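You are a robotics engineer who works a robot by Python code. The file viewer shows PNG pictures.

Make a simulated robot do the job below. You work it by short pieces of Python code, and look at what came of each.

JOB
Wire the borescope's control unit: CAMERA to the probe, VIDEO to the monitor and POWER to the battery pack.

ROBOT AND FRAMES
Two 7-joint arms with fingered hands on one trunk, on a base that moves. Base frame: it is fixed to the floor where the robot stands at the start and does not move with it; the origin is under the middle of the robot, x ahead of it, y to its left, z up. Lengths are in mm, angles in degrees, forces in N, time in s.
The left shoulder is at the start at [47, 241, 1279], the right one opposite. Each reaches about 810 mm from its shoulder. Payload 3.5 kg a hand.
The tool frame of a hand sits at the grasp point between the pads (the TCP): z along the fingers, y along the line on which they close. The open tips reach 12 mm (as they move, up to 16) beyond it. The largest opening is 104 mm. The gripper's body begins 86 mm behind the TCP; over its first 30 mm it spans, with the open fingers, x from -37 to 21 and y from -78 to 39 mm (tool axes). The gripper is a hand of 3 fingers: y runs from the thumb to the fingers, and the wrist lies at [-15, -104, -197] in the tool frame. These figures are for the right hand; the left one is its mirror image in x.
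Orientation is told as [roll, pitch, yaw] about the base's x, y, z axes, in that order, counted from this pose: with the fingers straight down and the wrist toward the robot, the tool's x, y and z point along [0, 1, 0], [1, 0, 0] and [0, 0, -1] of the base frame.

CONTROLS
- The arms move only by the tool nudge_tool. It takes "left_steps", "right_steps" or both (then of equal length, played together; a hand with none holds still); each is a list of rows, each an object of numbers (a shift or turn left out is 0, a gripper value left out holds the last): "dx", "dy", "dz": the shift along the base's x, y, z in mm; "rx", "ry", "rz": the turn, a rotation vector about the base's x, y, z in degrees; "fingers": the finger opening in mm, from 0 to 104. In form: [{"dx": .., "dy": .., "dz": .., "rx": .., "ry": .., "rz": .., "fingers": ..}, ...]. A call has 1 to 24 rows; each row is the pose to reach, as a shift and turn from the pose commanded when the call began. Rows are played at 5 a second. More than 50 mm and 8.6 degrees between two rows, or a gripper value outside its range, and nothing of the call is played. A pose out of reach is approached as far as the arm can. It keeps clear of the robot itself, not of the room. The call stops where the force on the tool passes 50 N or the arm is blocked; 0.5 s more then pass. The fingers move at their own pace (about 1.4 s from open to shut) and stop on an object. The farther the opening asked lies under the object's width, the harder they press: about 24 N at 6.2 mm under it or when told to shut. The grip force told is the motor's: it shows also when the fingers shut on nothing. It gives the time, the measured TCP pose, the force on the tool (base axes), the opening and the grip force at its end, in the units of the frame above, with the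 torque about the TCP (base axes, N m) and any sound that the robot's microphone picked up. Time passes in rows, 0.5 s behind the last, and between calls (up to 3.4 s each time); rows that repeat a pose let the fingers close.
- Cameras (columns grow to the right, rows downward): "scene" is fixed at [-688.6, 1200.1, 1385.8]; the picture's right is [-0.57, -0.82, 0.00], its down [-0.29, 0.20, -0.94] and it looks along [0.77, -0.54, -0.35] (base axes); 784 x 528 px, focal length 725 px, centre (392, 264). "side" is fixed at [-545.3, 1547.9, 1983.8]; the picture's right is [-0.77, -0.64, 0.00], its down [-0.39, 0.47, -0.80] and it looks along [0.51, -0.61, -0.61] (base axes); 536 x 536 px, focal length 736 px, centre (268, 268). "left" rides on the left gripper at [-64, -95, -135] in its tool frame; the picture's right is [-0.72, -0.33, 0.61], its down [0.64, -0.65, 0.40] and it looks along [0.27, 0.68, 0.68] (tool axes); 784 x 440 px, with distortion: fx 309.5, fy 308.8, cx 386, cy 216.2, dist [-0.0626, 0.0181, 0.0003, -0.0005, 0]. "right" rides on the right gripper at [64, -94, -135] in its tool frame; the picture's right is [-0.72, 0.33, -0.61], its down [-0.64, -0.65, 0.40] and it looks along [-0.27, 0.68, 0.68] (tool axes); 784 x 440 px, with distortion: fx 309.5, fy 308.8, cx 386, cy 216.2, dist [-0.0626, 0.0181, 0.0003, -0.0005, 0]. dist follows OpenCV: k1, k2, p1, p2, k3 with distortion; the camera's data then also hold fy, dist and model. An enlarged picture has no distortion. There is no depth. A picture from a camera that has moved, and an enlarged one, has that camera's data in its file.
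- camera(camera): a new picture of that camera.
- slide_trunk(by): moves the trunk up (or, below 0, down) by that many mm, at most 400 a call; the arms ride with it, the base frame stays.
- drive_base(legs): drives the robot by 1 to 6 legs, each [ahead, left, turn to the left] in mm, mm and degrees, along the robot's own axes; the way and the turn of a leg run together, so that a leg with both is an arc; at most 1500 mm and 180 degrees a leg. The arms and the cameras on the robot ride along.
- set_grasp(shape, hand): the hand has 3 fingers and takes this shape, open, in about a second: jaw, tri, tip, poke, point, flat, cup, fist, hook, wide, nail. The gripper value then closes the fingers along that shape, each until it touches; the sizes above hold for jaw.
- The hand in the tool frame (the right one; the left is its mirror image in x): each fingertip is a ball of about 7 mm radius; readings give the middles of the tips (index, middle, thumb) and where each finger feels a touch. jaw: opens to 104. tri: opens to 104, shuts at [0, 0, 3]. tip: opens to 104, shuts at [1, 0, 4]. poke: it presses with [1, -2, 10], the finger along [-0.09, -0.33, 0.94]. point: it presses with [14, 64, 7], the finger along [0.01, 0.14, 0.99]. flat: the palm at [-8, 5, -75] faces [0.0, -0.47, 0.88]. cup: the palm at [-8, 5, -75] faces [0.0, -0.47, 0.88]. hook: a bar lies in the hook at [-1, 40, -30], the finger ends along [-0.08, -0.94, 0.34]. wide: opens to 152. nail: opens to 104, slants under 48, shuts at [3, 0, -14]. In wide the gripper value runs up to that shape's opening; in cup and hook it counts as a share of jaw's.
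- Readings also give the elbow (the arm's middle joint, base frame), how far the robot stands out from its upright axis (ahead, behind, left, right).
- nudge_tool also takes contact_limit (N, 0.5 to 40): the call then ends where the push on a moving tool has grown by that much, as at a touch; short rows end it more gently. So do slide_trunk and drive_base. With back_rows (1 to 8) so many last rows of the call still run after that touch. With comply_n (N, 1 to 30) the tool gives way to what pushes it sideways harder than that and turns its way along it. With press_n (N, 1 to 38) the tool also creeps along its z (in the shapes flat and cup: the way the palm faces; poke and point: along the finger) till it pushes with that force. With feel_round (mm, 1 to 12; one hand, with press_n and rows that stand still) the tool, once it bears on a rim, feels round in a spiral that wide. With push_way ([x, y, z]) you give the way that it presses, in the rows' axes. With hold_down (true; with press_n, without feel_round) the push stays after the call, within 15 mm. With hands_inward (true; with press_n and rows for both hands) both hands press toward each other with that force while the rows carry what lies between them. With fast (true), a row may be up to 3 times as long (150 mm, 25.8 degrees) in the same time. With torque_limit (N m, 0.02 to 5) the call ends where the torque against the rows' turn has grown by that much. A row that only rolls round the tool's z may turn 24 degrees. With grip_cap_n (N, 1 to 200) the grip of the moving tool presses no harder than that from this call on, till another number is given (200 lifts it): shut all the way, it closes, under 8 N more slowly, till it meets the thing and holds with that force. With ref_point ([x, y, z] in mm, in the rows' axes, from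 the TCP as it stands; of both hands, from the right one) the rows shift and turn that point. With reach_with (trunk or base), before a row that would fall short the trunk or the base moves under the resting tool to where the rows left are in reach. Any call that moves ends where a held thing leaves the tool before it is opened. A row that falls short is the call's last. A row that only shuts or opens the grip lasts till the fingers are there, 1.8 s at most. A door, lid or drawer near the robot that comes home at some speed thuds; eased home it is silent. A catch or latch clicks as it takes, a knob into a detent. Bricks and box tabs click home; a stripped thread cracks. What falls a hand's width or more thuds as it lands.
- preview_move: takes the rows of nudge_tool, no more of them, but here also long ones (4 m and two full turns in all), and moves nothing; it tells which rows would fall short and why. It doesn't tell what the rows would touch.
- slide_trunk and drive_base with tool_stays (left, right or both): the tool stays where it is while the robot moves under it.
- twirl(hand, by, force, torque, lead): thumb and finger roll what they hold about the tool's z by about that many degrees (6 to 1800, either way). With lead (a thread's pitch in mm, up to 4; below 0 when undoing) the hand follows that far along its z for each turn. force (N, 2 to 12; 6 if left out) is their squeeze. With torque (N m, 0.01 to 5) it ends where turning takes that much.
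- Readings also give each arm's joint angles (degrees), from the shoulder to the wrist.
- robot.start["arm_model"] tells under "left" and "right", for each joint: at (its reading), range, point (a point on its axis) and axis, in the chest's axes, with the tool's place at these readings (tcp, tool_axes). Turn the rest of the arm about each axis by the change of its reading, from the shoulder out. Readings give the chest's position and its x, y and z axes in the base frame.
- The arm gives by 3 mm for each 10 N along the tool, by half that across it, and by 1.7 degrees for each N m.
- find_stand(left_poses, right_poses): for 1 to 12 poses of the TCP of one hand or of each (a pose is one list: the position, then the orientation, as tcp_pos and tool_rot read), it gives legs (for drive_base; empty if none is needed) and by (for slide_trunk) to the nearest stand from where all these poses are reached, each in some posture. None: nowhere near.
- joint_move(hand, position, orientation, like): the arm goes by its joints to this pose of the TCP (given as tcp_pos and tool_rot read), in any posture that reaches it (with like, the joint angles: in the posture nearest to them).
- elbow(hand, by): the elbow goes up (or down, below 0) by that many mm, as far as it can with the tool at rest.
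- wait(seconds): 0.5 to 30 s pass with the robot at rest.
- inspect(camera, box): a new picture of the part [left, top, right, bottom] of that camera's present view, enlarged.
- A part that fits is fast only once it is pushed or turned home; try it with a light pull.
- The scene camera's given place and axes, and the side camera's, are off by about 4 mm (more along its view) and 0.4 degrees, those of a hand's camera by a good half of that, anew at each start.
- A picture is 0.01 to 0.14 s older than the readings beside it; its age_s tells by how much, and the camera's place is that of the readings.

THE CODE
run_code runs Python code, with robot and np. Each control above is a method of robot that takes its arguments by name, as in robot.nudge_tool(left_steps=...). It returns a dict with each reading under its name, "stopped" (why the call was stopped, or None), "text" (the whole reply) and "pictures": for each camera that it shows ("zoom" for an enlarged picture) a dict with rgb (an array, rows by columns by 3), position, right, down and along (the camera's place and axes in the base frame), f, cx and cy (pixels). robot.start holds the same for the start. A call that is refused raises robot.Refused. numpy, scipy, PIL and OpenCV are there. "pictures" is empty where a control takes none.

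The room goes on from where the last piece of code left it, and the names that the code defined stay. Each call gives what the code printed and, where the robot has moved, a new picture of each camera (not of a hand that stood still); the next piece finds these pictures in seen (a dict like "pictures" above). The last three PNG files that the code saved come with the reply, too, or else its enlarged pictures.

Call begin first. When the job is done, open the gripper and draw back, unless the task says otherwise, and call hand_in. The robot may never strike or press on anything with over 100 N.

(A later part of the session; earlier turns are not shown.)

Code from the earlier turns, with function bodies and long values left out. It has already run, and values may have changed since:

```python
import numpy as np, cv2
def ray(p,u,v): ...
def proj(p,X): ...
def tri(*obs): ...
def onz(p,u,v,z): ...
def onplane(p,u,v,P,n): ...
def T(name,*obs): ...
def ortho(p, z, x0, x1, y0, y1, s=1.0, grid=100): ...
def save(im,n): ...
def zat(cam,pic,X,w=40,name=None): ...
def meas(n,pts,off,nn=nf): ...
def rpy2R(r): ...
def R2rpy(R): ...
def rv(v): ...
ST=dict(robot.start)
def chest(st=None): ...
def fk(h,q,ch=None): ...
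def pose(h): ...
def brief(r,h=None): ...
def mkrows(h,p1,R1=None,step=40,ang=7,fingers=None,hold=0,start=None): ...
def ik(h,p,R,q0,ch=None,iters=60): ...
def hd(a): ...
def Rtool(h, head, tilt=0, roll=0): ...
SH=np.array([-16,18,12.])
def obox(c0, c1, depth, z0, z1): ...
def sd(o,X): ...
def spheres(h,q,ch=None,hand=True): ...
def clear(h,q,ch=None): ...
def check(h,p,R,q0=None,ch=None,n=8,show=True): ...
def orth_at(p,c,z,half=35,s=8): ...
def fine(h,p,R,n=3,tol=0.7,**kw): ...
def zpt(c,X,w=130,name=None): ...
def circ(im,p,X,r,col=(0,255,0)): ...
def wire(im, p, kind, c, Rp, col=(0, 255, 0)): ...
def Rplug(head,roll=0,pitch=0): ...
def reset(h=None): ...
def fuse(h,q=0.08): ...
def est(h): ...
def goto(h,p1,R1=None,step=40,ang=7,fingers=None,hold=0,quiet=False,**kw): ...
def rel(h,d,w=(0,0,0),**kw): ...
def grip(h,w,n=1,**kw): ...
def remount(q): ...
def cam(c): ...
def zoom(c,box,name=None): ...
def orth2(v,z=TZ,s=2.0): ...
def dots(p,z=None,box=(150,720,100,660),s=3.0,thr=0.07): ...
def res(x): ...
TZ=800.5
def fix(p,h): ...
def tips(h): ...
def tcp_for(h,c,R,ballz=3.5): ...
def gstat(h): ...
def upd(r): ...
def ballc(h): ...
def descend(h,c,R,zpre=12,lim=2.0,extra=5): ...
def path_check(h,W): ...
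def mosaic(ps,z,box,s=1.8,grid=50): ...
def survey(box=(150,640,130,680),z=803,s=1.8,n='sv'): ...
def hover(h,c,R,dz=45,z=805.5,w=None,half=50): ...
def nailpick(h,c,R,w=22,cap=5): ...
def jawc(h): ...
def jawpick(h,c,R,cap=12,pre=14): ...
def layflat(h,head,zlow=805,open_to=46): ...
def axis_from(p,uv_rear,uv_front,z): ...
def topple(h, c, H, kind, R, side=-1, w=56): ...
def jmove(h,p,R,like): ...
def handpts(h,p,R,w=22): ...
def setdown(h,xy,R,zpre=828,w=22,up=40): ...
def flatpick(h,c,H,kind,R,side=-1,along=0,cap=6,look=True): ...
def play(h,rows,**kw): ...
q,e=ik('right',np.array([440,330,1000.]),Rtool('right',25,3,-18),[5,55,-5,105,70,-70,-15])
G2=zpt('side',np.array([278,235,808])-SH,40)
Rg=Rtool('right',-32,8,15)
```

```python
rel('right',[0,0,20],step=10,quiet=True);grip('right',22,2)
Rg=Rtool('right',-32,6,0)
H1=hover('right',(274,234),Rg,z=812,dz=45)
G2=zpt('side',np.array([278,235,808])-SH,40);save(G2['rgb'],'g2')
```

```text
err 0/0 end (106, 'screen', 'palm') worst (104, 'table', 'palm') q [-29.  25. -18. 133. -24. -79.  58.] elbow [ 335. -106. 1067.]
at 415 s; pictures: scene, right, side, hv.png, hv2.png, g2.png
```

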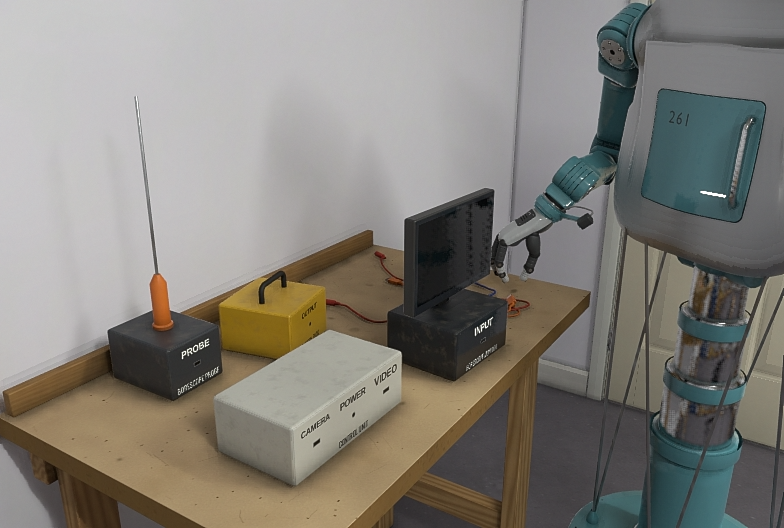

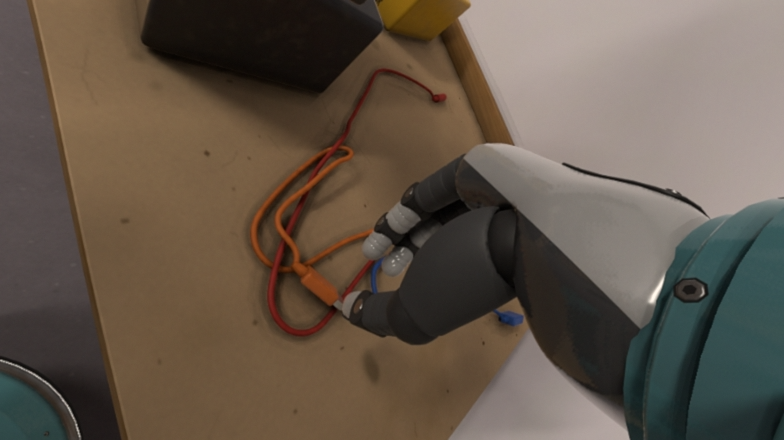

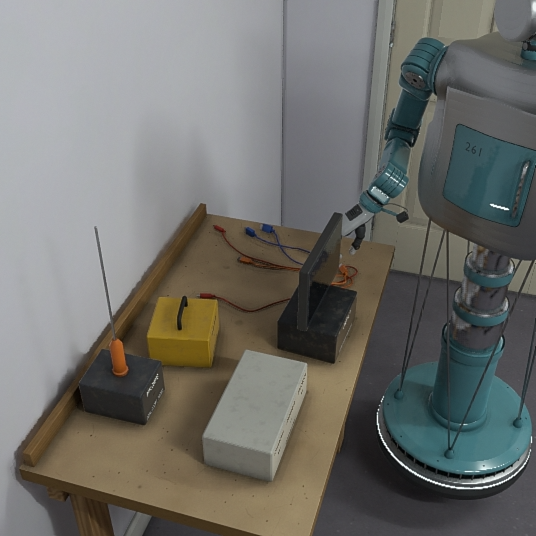

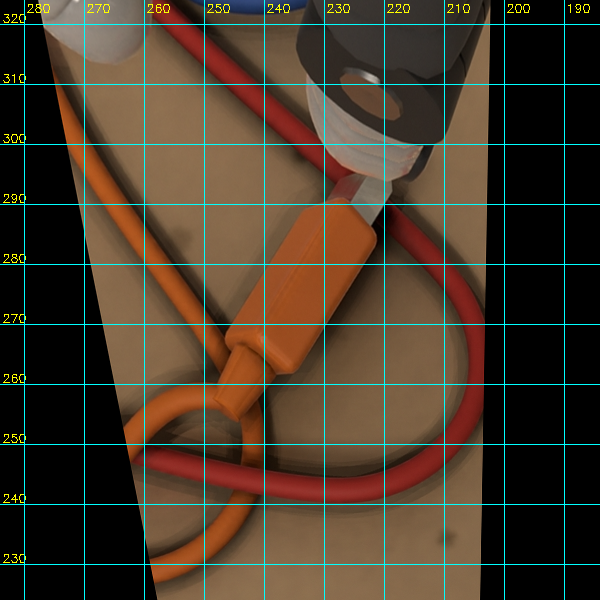

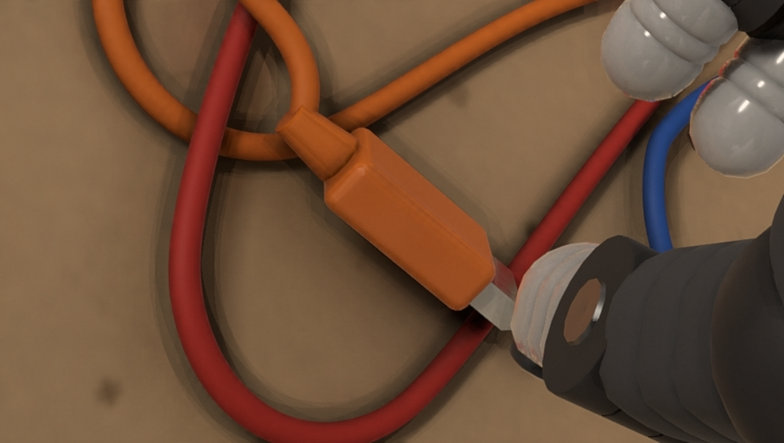

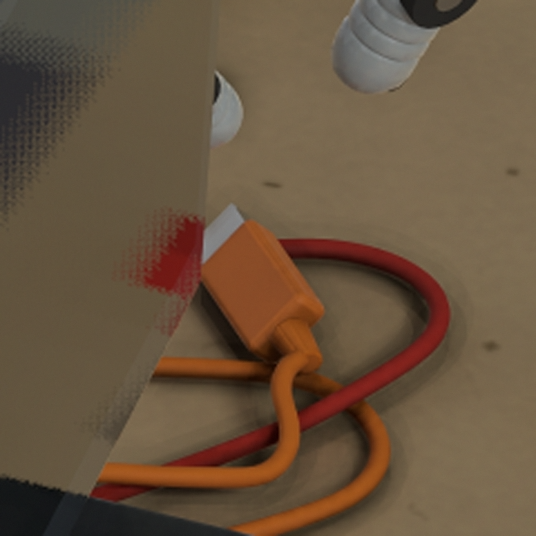

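```python
upd(robot.set_grasp(shape='tip',hand='right'));grip('right',20,3)
Rg=Rtool('right',-33,6,2)
descend('right',(277,234.5),Rg)
grip('right',0,10,grip_cap_n=5);gstat('right')
G3=zoom('right',[270,200,480,340])
G2=zpt('side',np.array([278,235,808])-SH,40)
```

```text
descend stopped: True tips [[287.3, 250.0, 809.6], [269.2, 220.9, 809.1]] mid [278.2 235.4 809.3] F [0.0, -0.2, 0.5]
 grip w 4.5 gf 5.2 tips [[0.8, 8.0, 4.2], [-9.3, -3.0, -56.4], [0.4, -11.9, 2.1]] touch [[1.5, 3.2, 4.2], None, [-0.2, -5.8, 3.0]] F [1.7, -0.2, 0.8]
at 424 s; pictures: scene, right, side, 508_zoom.png, 510_zoom.png
```

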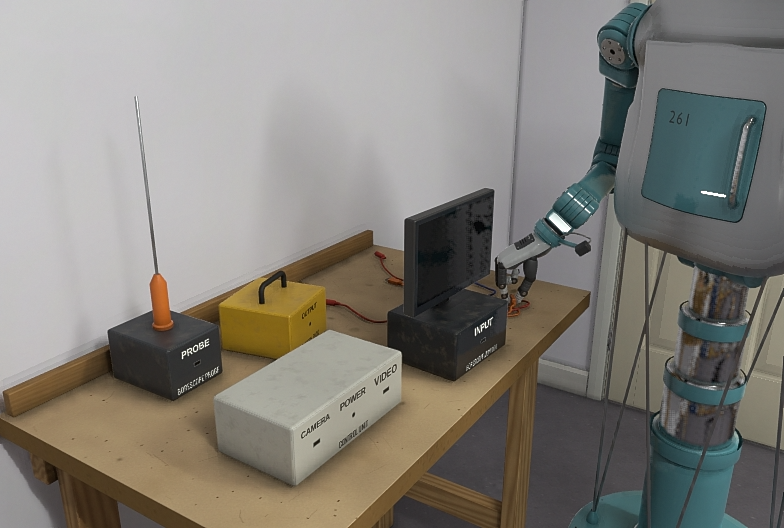

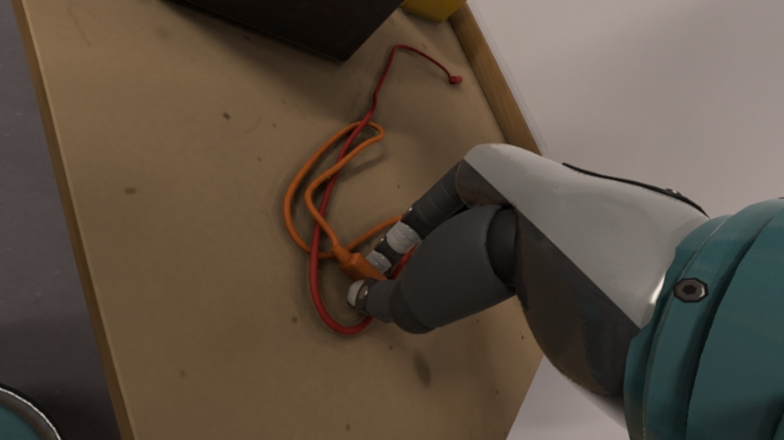

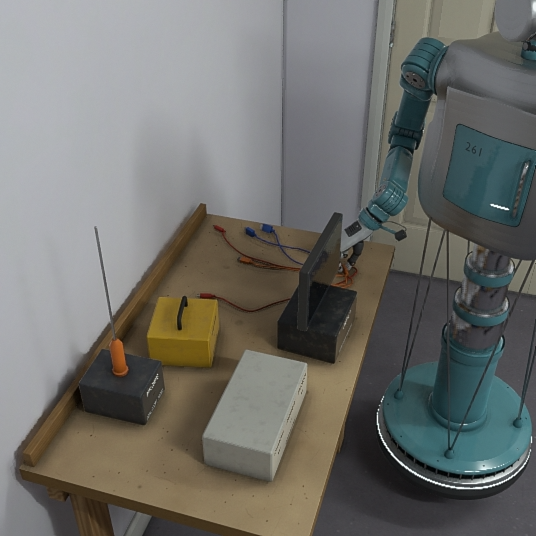

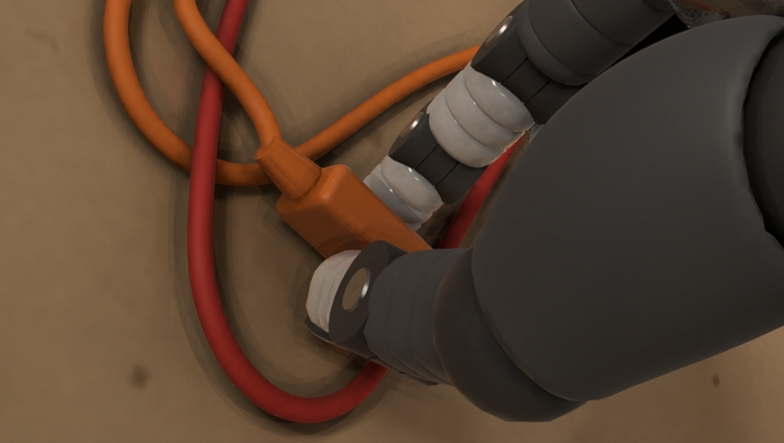

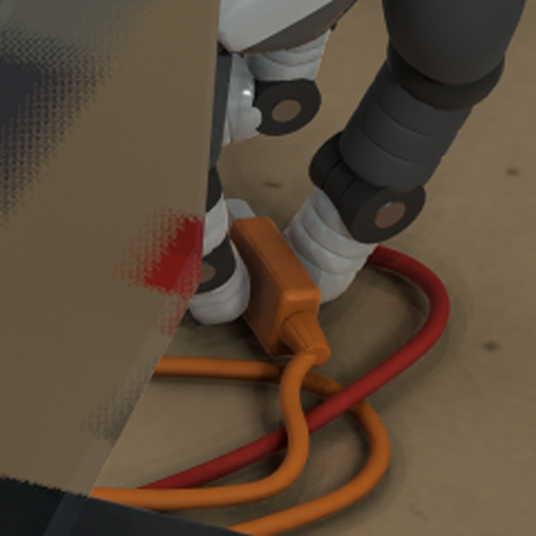

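```python
grip('right',0,3,grip_cap_n=12);gstat('right')
rel('right',[0,0,30],step=8,quiet=True);gstat('right')
W=[((330,300,900),Rtool('right',0,10,0)),((430,400,900),Rtool('right',25,15,0)),((580,470,900),Rtool('right',25,25,0))]
path_check('right',W)
for p,R in W:goto('right',p,R,step=14,ang=5,quiet=True)
gstat('right');print(ST['right_joint angles'])
G1=zoom('side',[200,190,380,330])
```

```text
grip w 3.0 gf 11.8 tips [[2.4, 8.2, 4.7], [-9.4, -2.2, -58.1], [-0.6, -10.4, 3.1]] touch [[2.0, 3.9, 4.9], None, [0.3, -4.1, 3.9]] F [1.1, 0.4, 0.3]
 grip w 3.1 gf 11.9 tips [[2.4, 8.2, 4.7], [-9.4, -2.2, -58.1], [-0.6, -10.4, 3.1]] touch [[2.1, 3.8, 4.1], None, [1.4, -4.9, 2.6]] F [0.0, -0.3, -0.3]
err 0/0 end (79, 'screen', 'palm') worst (79, 'screen', 'palm') q [-21.  52. -12. 131.   8. -63.  39.] elbow [ 452.  -44. 1130.]
err 0/0 end (136, 'monb', 'palm') worst (83, 'screen', 'palm') q [  5.  68. -27. 102.  48. -34.  -2.] elbow [ 500.   35. 1194.]
err 0/0 end (98, 'wall', 'palm') worst (98, 'wall', 'palm') q [ 27.  61. -34.  65.  78. -30. -52.] elbow [ 483.   94. 1178.]
 grip w 4.1 gf 12.3 tips [[1.0, 8.8, 4.0], [-8.2, -2.5, -58.7], [0.7, -9.2, 2.4]] touch [[0.5, 3.6, 4.2], None, [1.3, -4.9, 3.5]] F [0.4, 0.4, -0.8]
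[25.8, 60.9, -32.4, 65.5, 77.3, -30.2, -51.0]
at 433 s; pictures: scene, right, side, 517_zoom.png
```

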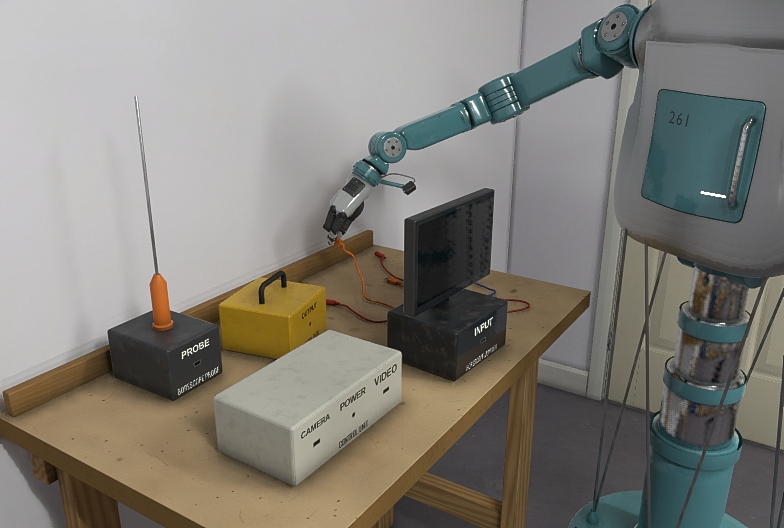

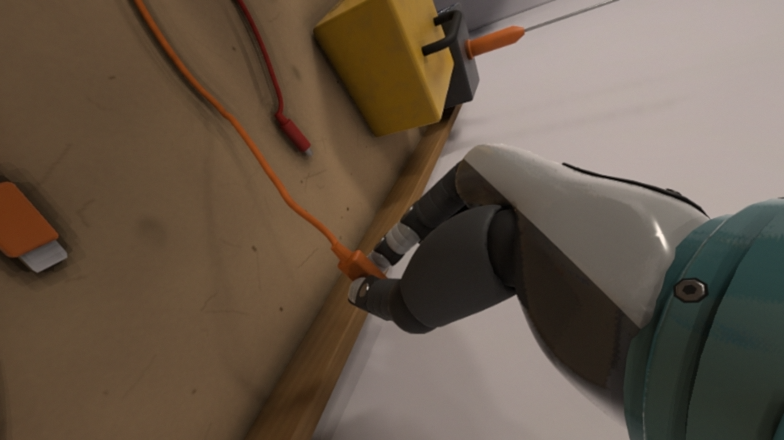

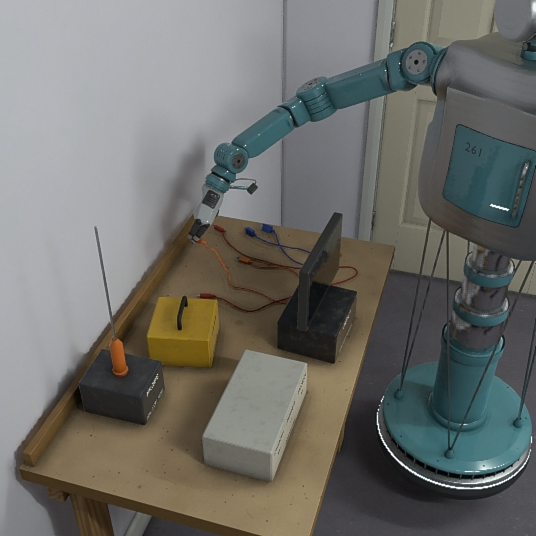

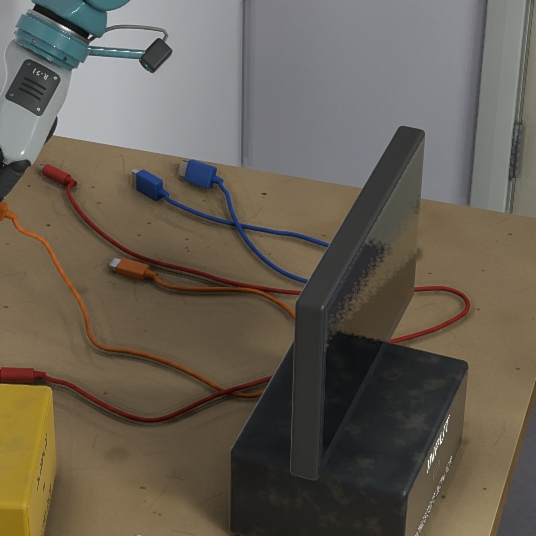

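```python
W=[((640,430,930),Rtool('right',15,25,0)),((620,430,1020),Rtool('right',20,10,-15))]
path_check('right',W)
for p,R in W:goto('right',p,R,step=12,ang=5,quiet=True)
gstat('right')
G1=zoom('side',[200,190,380,330])
```

```text
err 0/0 end (56, 'wall', 'palm') worst (56, 'wall', 'palm') q [ 20.  70. -30.  68.  77. -28. -39.] elbow [ 505.   65. 1208.]
err 0/0 end (44, 'wall', 'wrist') worst (44, 'wall', 'wrist') q [ 49.  65. -33.  59.  76. -71. -46.] elbow [ 499.  124. 1233.]
 grip w 4.1 gf 11.7 tips [[1.0, 8.8, 4.0], [-8.2, -2.5, -58.7], [0.1, -10.5, 2.1]] touch [[1.4, 4.3, 5.0], None, [0.6, -3.9, 2.4]] F [0.4, 0.1, -0.4]
at 438 s; pictures: scene, right, side, 521_zoom.png
```

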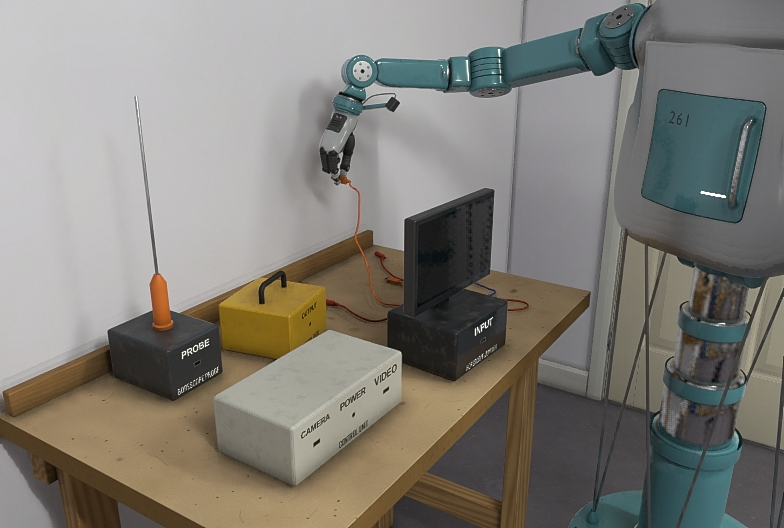

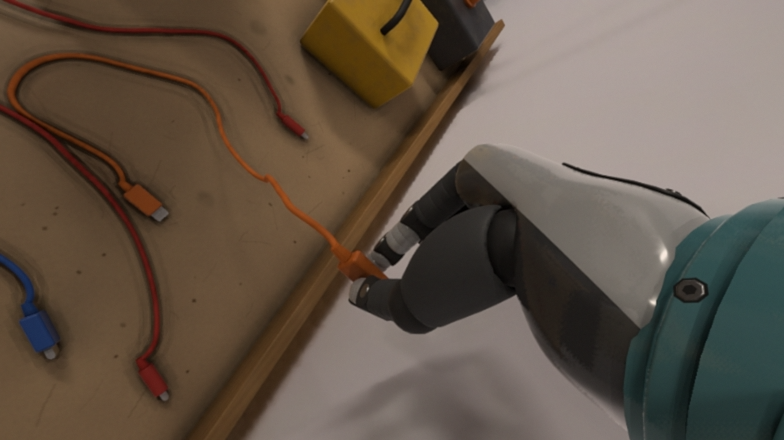

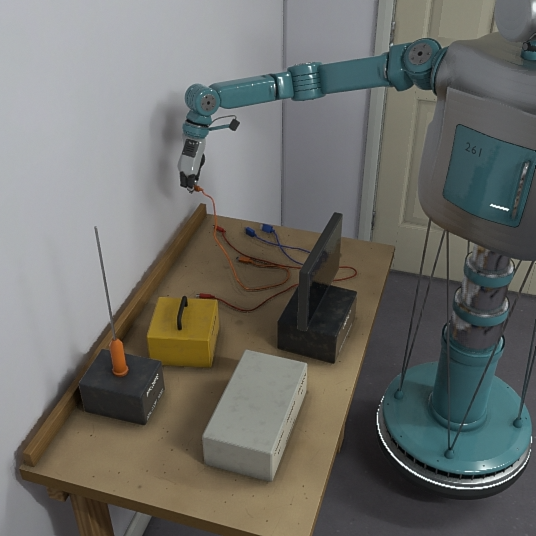

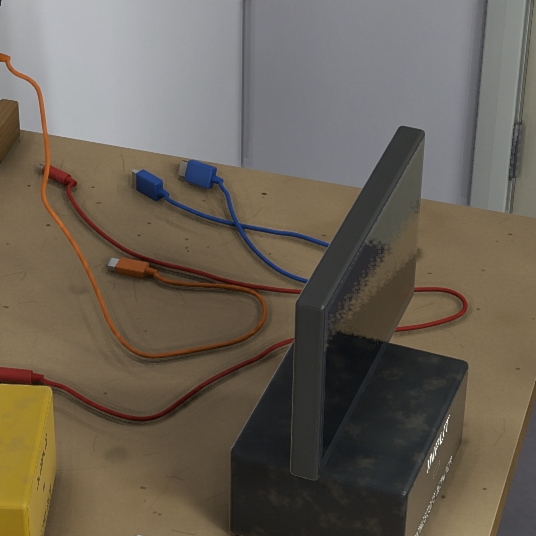

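```python
W=[((480,440,1120),Rtool('right',30,10,0)),((440,440,1220),Rtool('right',40,10,0))]
path_check('right',W)
for p,R in W:goto('right',p,R,step=14,ang=5,quiet=True)
print(ST['right_joint angles'],ST['trunk travel left (down, up)'])
r=brief(robot.slide_trunk(by=300),'right');reset();print(r['chest position'])
```

```text
err 0/0 end (159, 'wall', 'wrist') worst (58, 'wall', 'wrist') q [ 36.  80. -24.  97.  89. -62. -27.] elbow [ 522.   64. 1273.]
err 0/0 end (180, 'wall', 'wrist') worst (162, 'wall', 'wrist') q [ 57.  71. -23.  96.  90. -85. -29.] elbow [ 512.  109. 1271.]
[56.5, 71.3, -23.5, 95.5, 90.1, -84.8, -30.0] [-411.0, 344.0]
t448 stopped=None
 right pos [438.5, 441.4, 1520.3] rot [-10.0, 0.1, 130.2] F [0.2, 0.0, 0.0] M [0.01, -0.02, 0.01] w 2.8 gf 12.6 elbow [494.5, 119.9, 1554.8] q [54.5, 63.3, -18.8, 90.9, 83.2, -90.9, -31.6]
 right_touch: [[4.3, 3.6, 4.9], None, [4.4, -6.2, 3.7]]
[-19.7, 0.7, 1615.1]
at 449 s; pictures: scene, right, left, side
```

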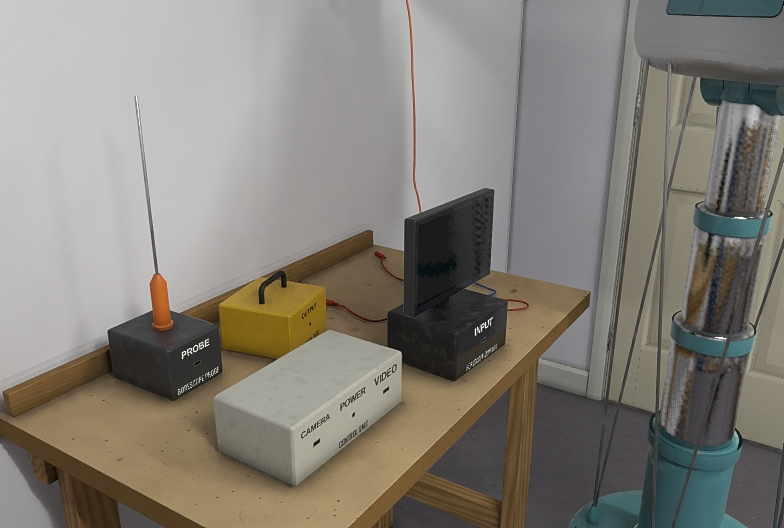

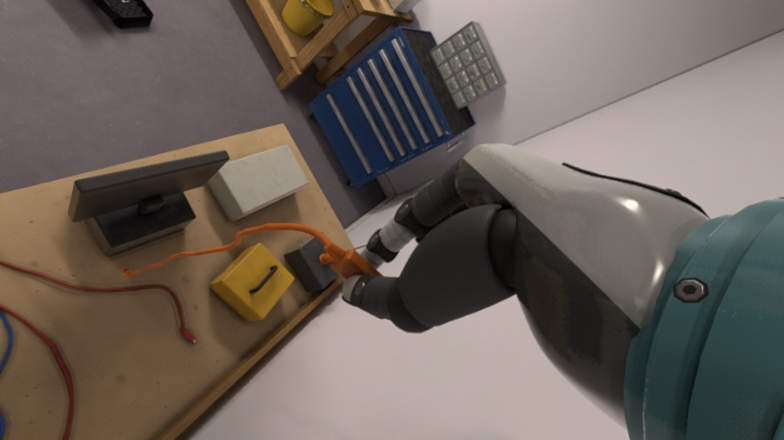

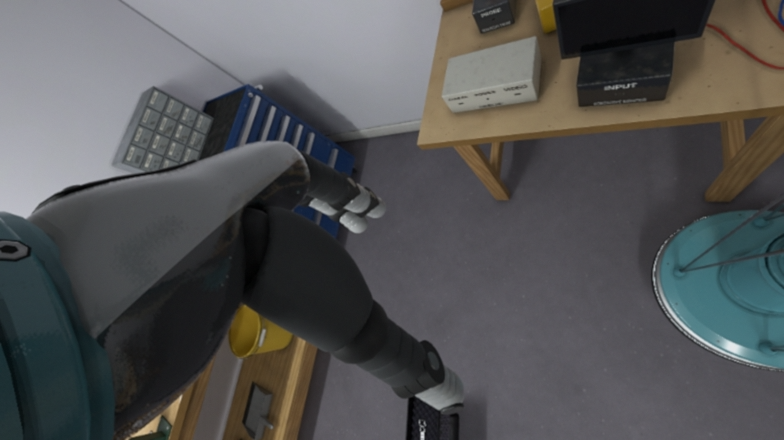

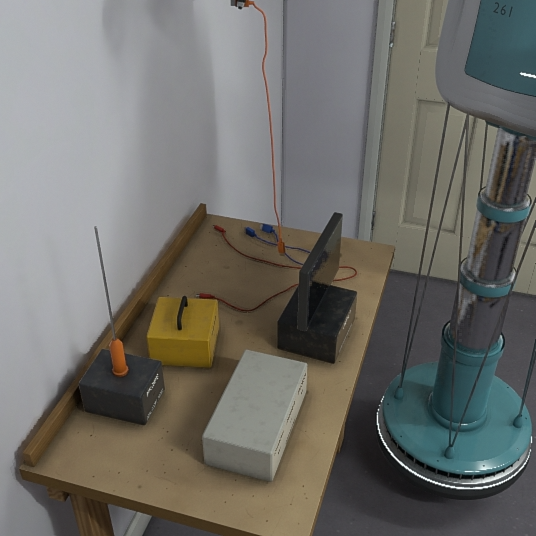

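```python
def sfix(p):
    q=dict(p);q['position']=np.array(p['position'])+SH;return q
def uv2(u,v): return hd(22)*u+hd(112)*v
def UV(X): X=np.array(X);return np.array([X[:2]@hd(22)[:2],X[:2]@hd(112)[:2]]).round(0)
X,e=tri((sfix(seen['side']),282,253),(fix(seen['right'],'right'),125,274));print(X,e,UV(X),UV(pose('right')[0]));gstat('right')
goto('right',uv2(545,230)+[0,0,1550],None,step=10,quiet=True)
def drive_to(x,y,head=None,**kw):
    bx,by,bh=ST['robot x, y, heading'];d=np.array([x-bx,y-by,0.]);dh=0 if head is None else head-bh
    legs=[[float(d@hd(bh)),float(d@hd(bh+90)),0.0]]
    if abs(dh)>0.5:legs.append([0.,0.,float(dh)])
    if np.linalg.norm(d)<3:legs=legs[1:]
    r=upd(robot.drive_base(legs=legs,**kw));reset();print('base',r['robot x, y, heading'],UV(r['robot x, y, heading']),r['stopped'],'right',r['right_tcp_pos'],UV(r['right_tcp_pos']));return r
t=uv2(-45,330);drive_to(t[0],t[1]);gstat('right')
```

```text
[342.6 420.9 931.8] [1.3 1.3] [475. 262.] [572. 245.]
 grip w 2.8 gf 12.6 tips [[5.7, 6.6, 5.1], [-8.2, -2.5, -58.7], [3.5, -10.6, 3.2]] touch [[4.3, 3.6, 4.9], None, [4.4, -6.2, 3.7]] F [0.2, 0.0, 0.0]
base [-169.3, 287.4, 86.4] [-49. 330.] None right [270.0, 705.1, 1550.8] [514. 553.]
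 grip w 2.8 gf 11.7 tips [[5.7, 6.6, 5.1], [-8.2, -2.5, -58.7], [4.8, -11.9, 2.8]] touch [[6.7, 3.6, 3.9], None, [4.9, -6.5, 2.3]] F [0.1, 0.0, -0.6]
at 457 s; pictures: scene, right, left, side
```

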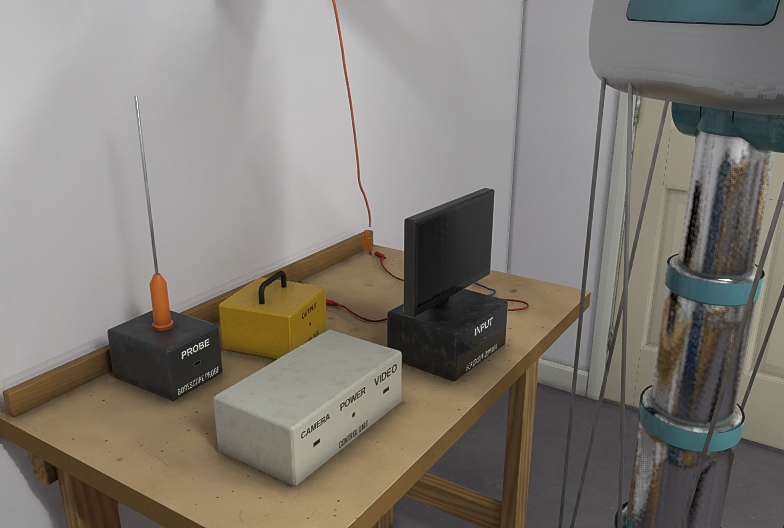

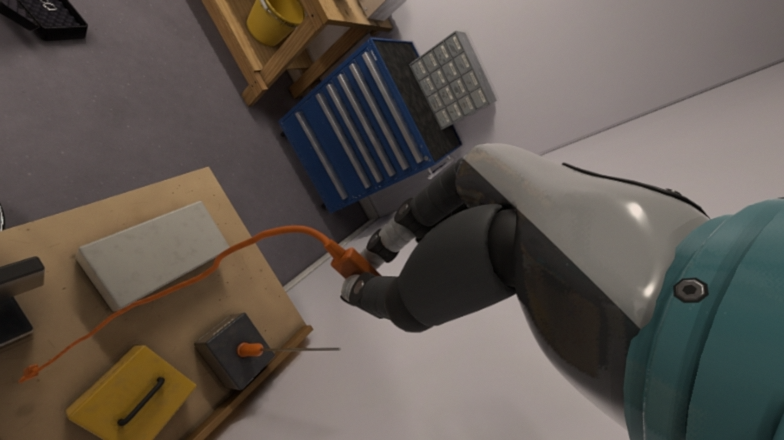

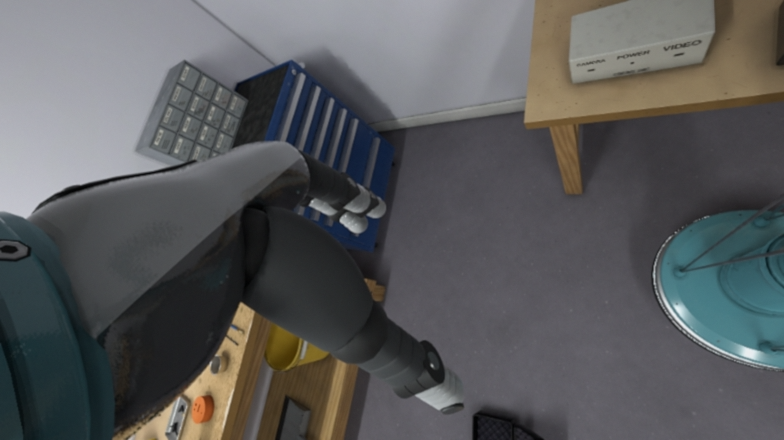

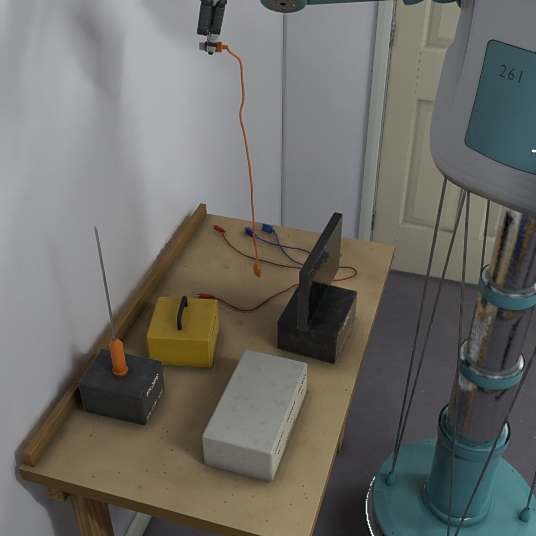

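```python
t=uv2(-35,660);drive_to(t[0],t[1]);upd(robot.wait(seconds=12));gstat('right')
a1=cam('scene');a2=cam('side')
```

```text
base [-276.5, 600.7, 86.7] [-31. 661.] None right [156.4, 1016.0, 1549.6] [526. 883.]
 grip w 3.8 gf 11.7 tips [[7.9, 5.6, 4.3], [-8.2, -2.5, -58.7], [4.2, -12.2, 2.8]] touch [[6.5, 2.4, 4.3], None, [5.4, -7.1, 2.4]] F [0.0, 0.0, -0.8]
at 477 s; pictures: scene, right, left, side
```

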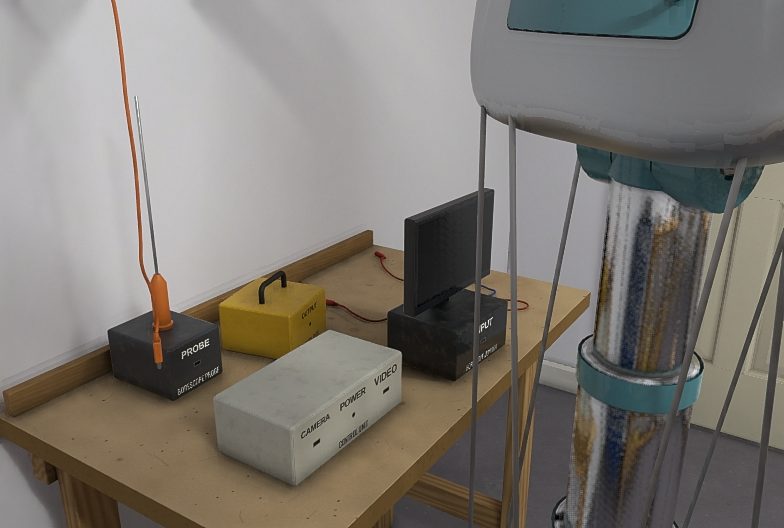

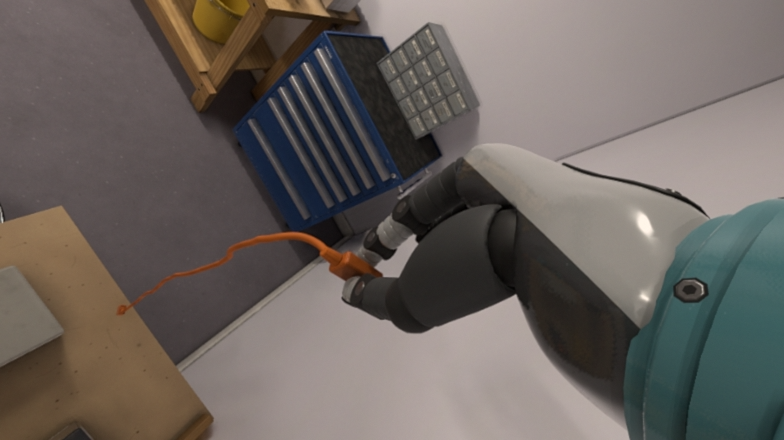

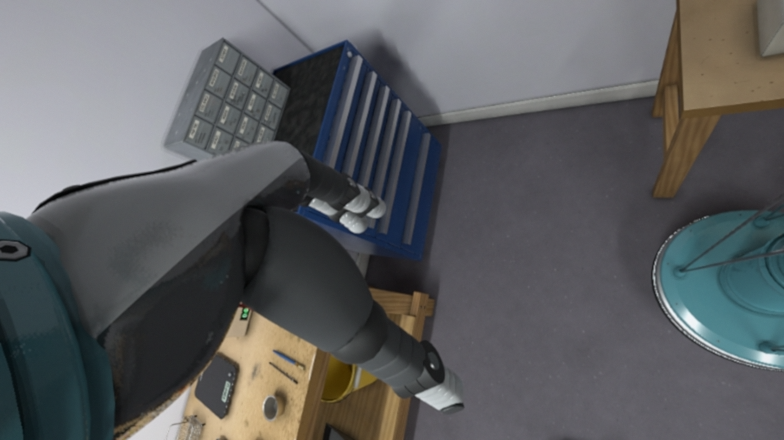

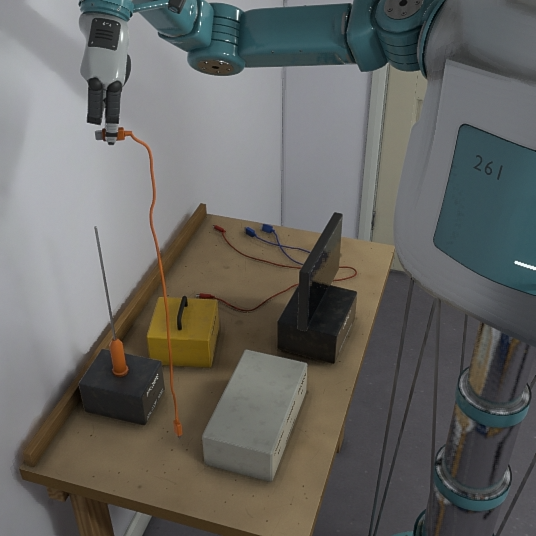

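```python
X,e=tri((sfix(seen['side']),180,437),(sfix(seen['scene']),160,369));print(X,e,UV(X));off=X-pose('right')[0];print('offset',off,UV(off))
tgt=uv2(590,835)+[0,0,TZ+30]
p1=tgt-off;print(p1,UV(p1))
check('right',np.r_[p1[:2],1550],est('right')[1])
goto('right',np.r_[p1[:2],1550],None,step=6,quiet=True)
r=upd(robot.slide_trunk(by=float(p1[2]-1550)));reset();print(r['right_tcp_pos']);upd(robot.wait(seconds=5));gstat('right')
```

```text
[109.7 999.2 960.6] [1.9 1.9] [476. 885.]
offset [ -47.2  -18.2 -589.2] [-51.   1.]
[ 281.4 1013.4 1419.7] [641. 834.]
err 0/0 end (112, 'wall', 'wrist') worst (112, 'wall', 'wrist') q [ 62.  67. -17.  72.  85. -99. -50.] elbow [ 244.  712. 1584.]
[282.1, 1015.3, 1420.2]
 grip w 3.8 gf 11.9 tips [[7.9, 5.6, 4.3], [-8.2, -2.5, -58.7], [4.2, -12.2, 2.8]] touch [[7.2, 1.9, 3.5], None, [4.7, -6.3, 3.4]] F [0.8, -0.9, -0.1]
at 489 s; pictures: scene, right, left, side
```

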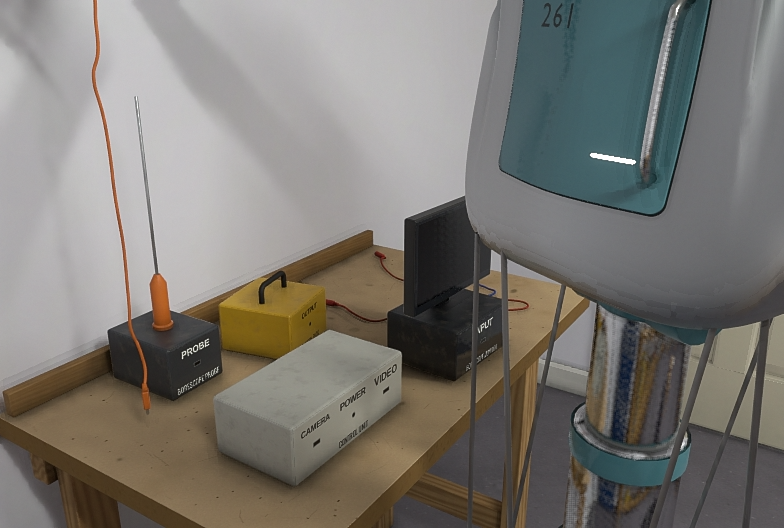

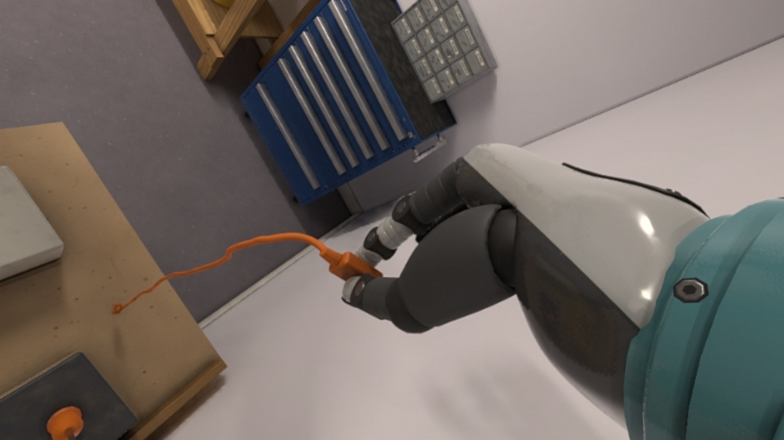

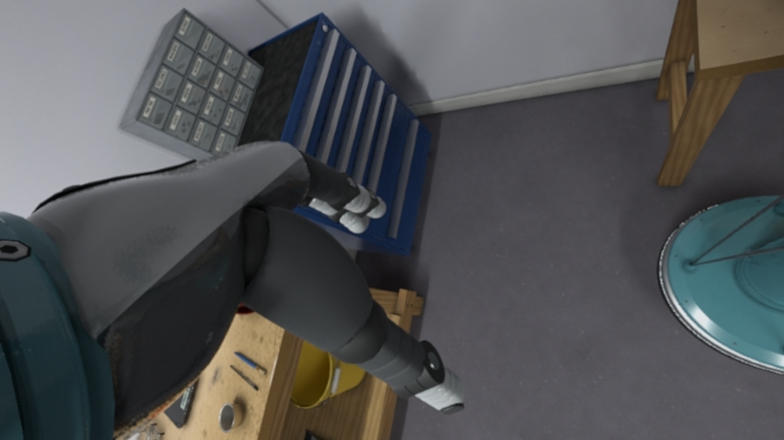

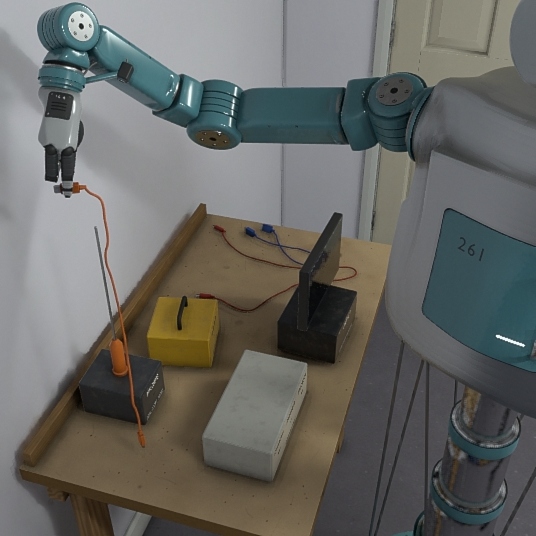

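```python
def UVZ(u,v,z): return uv2(u,v)+[0,0,z]
R_=est('right')[1]
W=[(UVZ(641,834,1388),R_),(UVZ(590,832,1355),R_),(UVZ(545,825,1300),R_),(UVZ(548,740,1225),R_)]
path_check('right',W)
for p,R in W:goto('right',p,R,step=8,quiet=True)
gstat('right');print(ST['right_joint angles'])
```

```text
err 0/0 end (112, 'wall', 'wrist') worst (111, 'wall', 'wrist') q [ 51.  65.  -5.  75.  81. -99. -51.] elbow [ 239.  712. 1425.]
err 0/0 end (163, 'wall', 'wrist') worst (118, 'wall', 'wrist') q [ 28.  67.   8.  93.  85. -92. -41.] elbow [ 244.  671. 1398.]
err 0/0 end (188, 'rod', 'palm') worst (169, 'wall', 'wrist') q [  8.  61.  21. 107.  81. -88. -37.] elbow [ 231.  638. 1352.]
err 0/0 end (123, 'rod', 'palm') worst (123, 'rod', 'palm') q [-14.  47.  43. 110.  78. -91. -53.] elbow [ 193.  566. 1296.]
 grip w 3.8 gf 11.9 tips [[7.9, 5.6, 4.3], [-8.2, -2.5, -58.7], [4.2, -12.2, 2.8]] touch [[7.4, 2.0, 4.0], None, [5.1, -6.2, 3.6]] F [-0.6, 0.1, -0.1]
[-14.1, 46.9, 43.3, 110.2, 78.1, -90.9, -52.6]
at 500 s; pictures: scene, right, side
```

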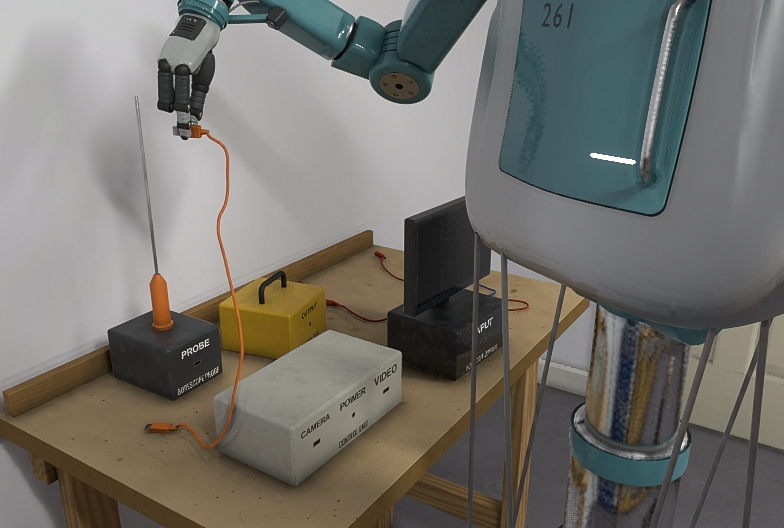

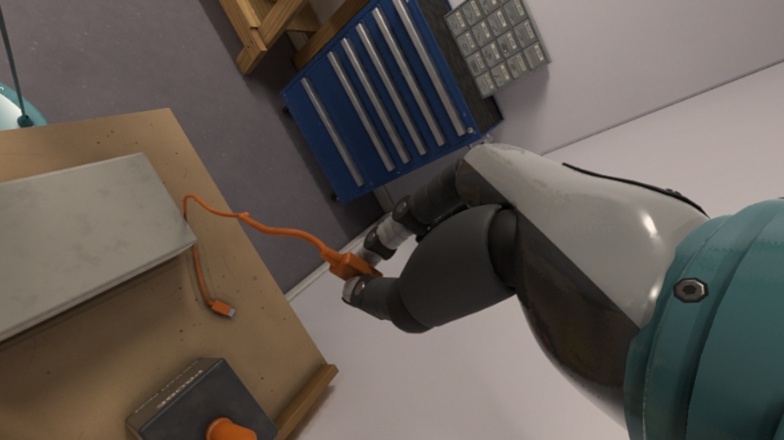

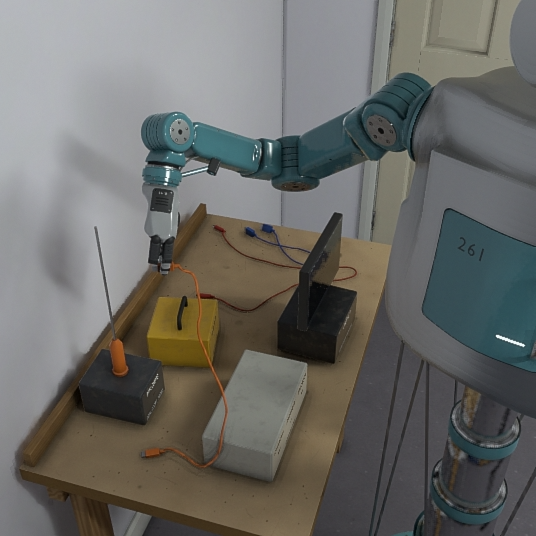

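```python
R_=Rtool('right',35,8,0)
W=[(UVZ(500,680,1140),R_),(UVZ(440,670,1050),R_),(UVZ(420,700,960),R_),(UVZ(420,710,910),R_)]
path_check('right',W)
for p,R in W[:3]:goto('right',p,R,step=8,quiet=True)
gstat('right');print(ST['right_joint angles'],clear('right',ST['right_joint angles']))
```

```text
err 0/0 end (123, 'screen', 'elbow') worst (123, 'screen', 'elbow') q [-28.  29.  49. 117.  72. -86. -60.] elbow [ 122.  495. 1255.]
err 0/0 end (93, 'screen', 'cam') worst (93, 'screen', 'cam') q [-34.  16.  42. 117.  64. -75. -70.] elbow [  51.  461. 1238.]
err 0/0 end (66, 'screen', 'cam') worst (64, 'screen', 'cam') q [-28.  10.  32. 103.  57. -65. -79.] elbow [  23.  487. 1216.]
err 0/0 end (43, 'screen', 'fore') worst (43, 'screen', 'fore') q [-23.  10.  30.  91.  57. -59. -86.] elbow [  20.  510. 1206.]
 grip w 3.8 gf 12.6 tips [[7.9, 5.6, 4.3], [-8.2, -2.5, -58.7], [4.2, -12.2, 2.8]] touch [[6.4, 1.8, 4.1], None, [4.4, -6.7, 3.0]] F [-0.5, 0.2, -0.8]
[-29.2, 12.8, 30.4, 102.8, 59.0, -62.6, -77.8] (66, 'screen', 'cam')
at 510 s; pictures: scene, right, side
```

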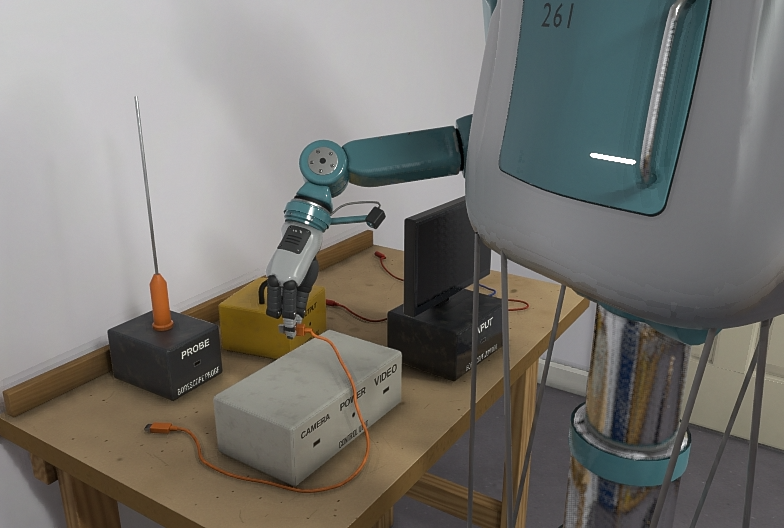

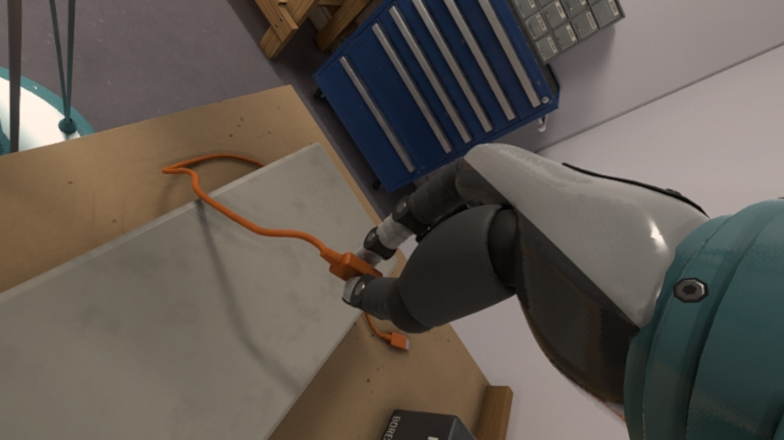

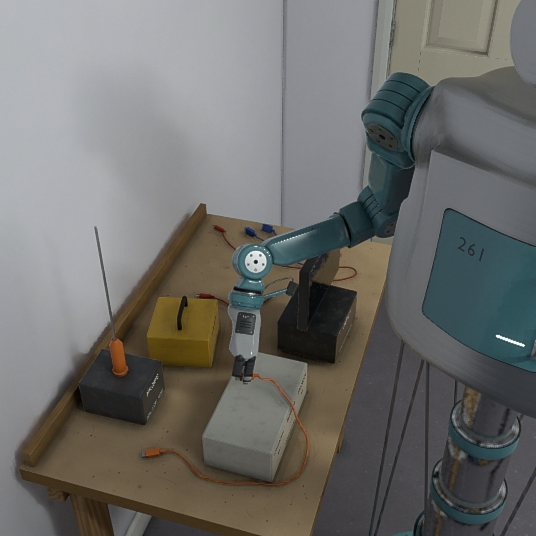

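```python
R_=Rtool('right',40,6,0)
path_check('right',[(UVZ(440,735,915),R_)])
goto('right',UVZ(440,735,915),R_,step=8,quiet=True)
r=goto('right',UVZ(440,735,892),None,step=2.5,contact_limit=2);print(tips('right'))
grip('right',22,4);rel('right',[0,0,45],step=8,quiet=True)
upd(robot.set_grasp(shape='jaw',hand='right'));grip('right',24,2)
c0=UVZ(438,735,900)
H1=zpt('right',c0,170);save(orth_at(H1,c0,906,50,6),'hv');save(H1['rgb'],'hv2')
G2=zpt('scene',c0-SH,60);save(G2['rgb'],'g2')
```

```text
err 0/0 end (57, 'screen', 'fore') worst (57, 'screen', 'fore') q [-18.  17.  25.  85.  61. -62. -86.] elbow [  56.  539. 1207.]
t515 stopped=stopped in row 7 (right hand): the force on the tool changed by as much as was asked; the commanded pose now lies on the row's line, as far along as the tool got
 right pos [132.2, 845.5, 903.2] rot [-6.0, -0.1, 129.7] F [1.3, -0.1, 0.2] M [-0.01, 0.03, 0.02] w 4.0 gf 12.1 elbow [55.1, 541.3, 1204.9] q [-17.0, 16.9, 24.1, 82.0, 61.6, -59.8, -87.5]
 right_touch: [[6.9, 1.6, 4.0], None, [5.0, -6.9, 2.7]]
[[122.9 845.1 898.1]
 [135.4 844.8 962.4]
 [137.  833.6 900. ]]
at 522 s; pictures: scene, right, side, hv.png, hv2.png, g2.png
```

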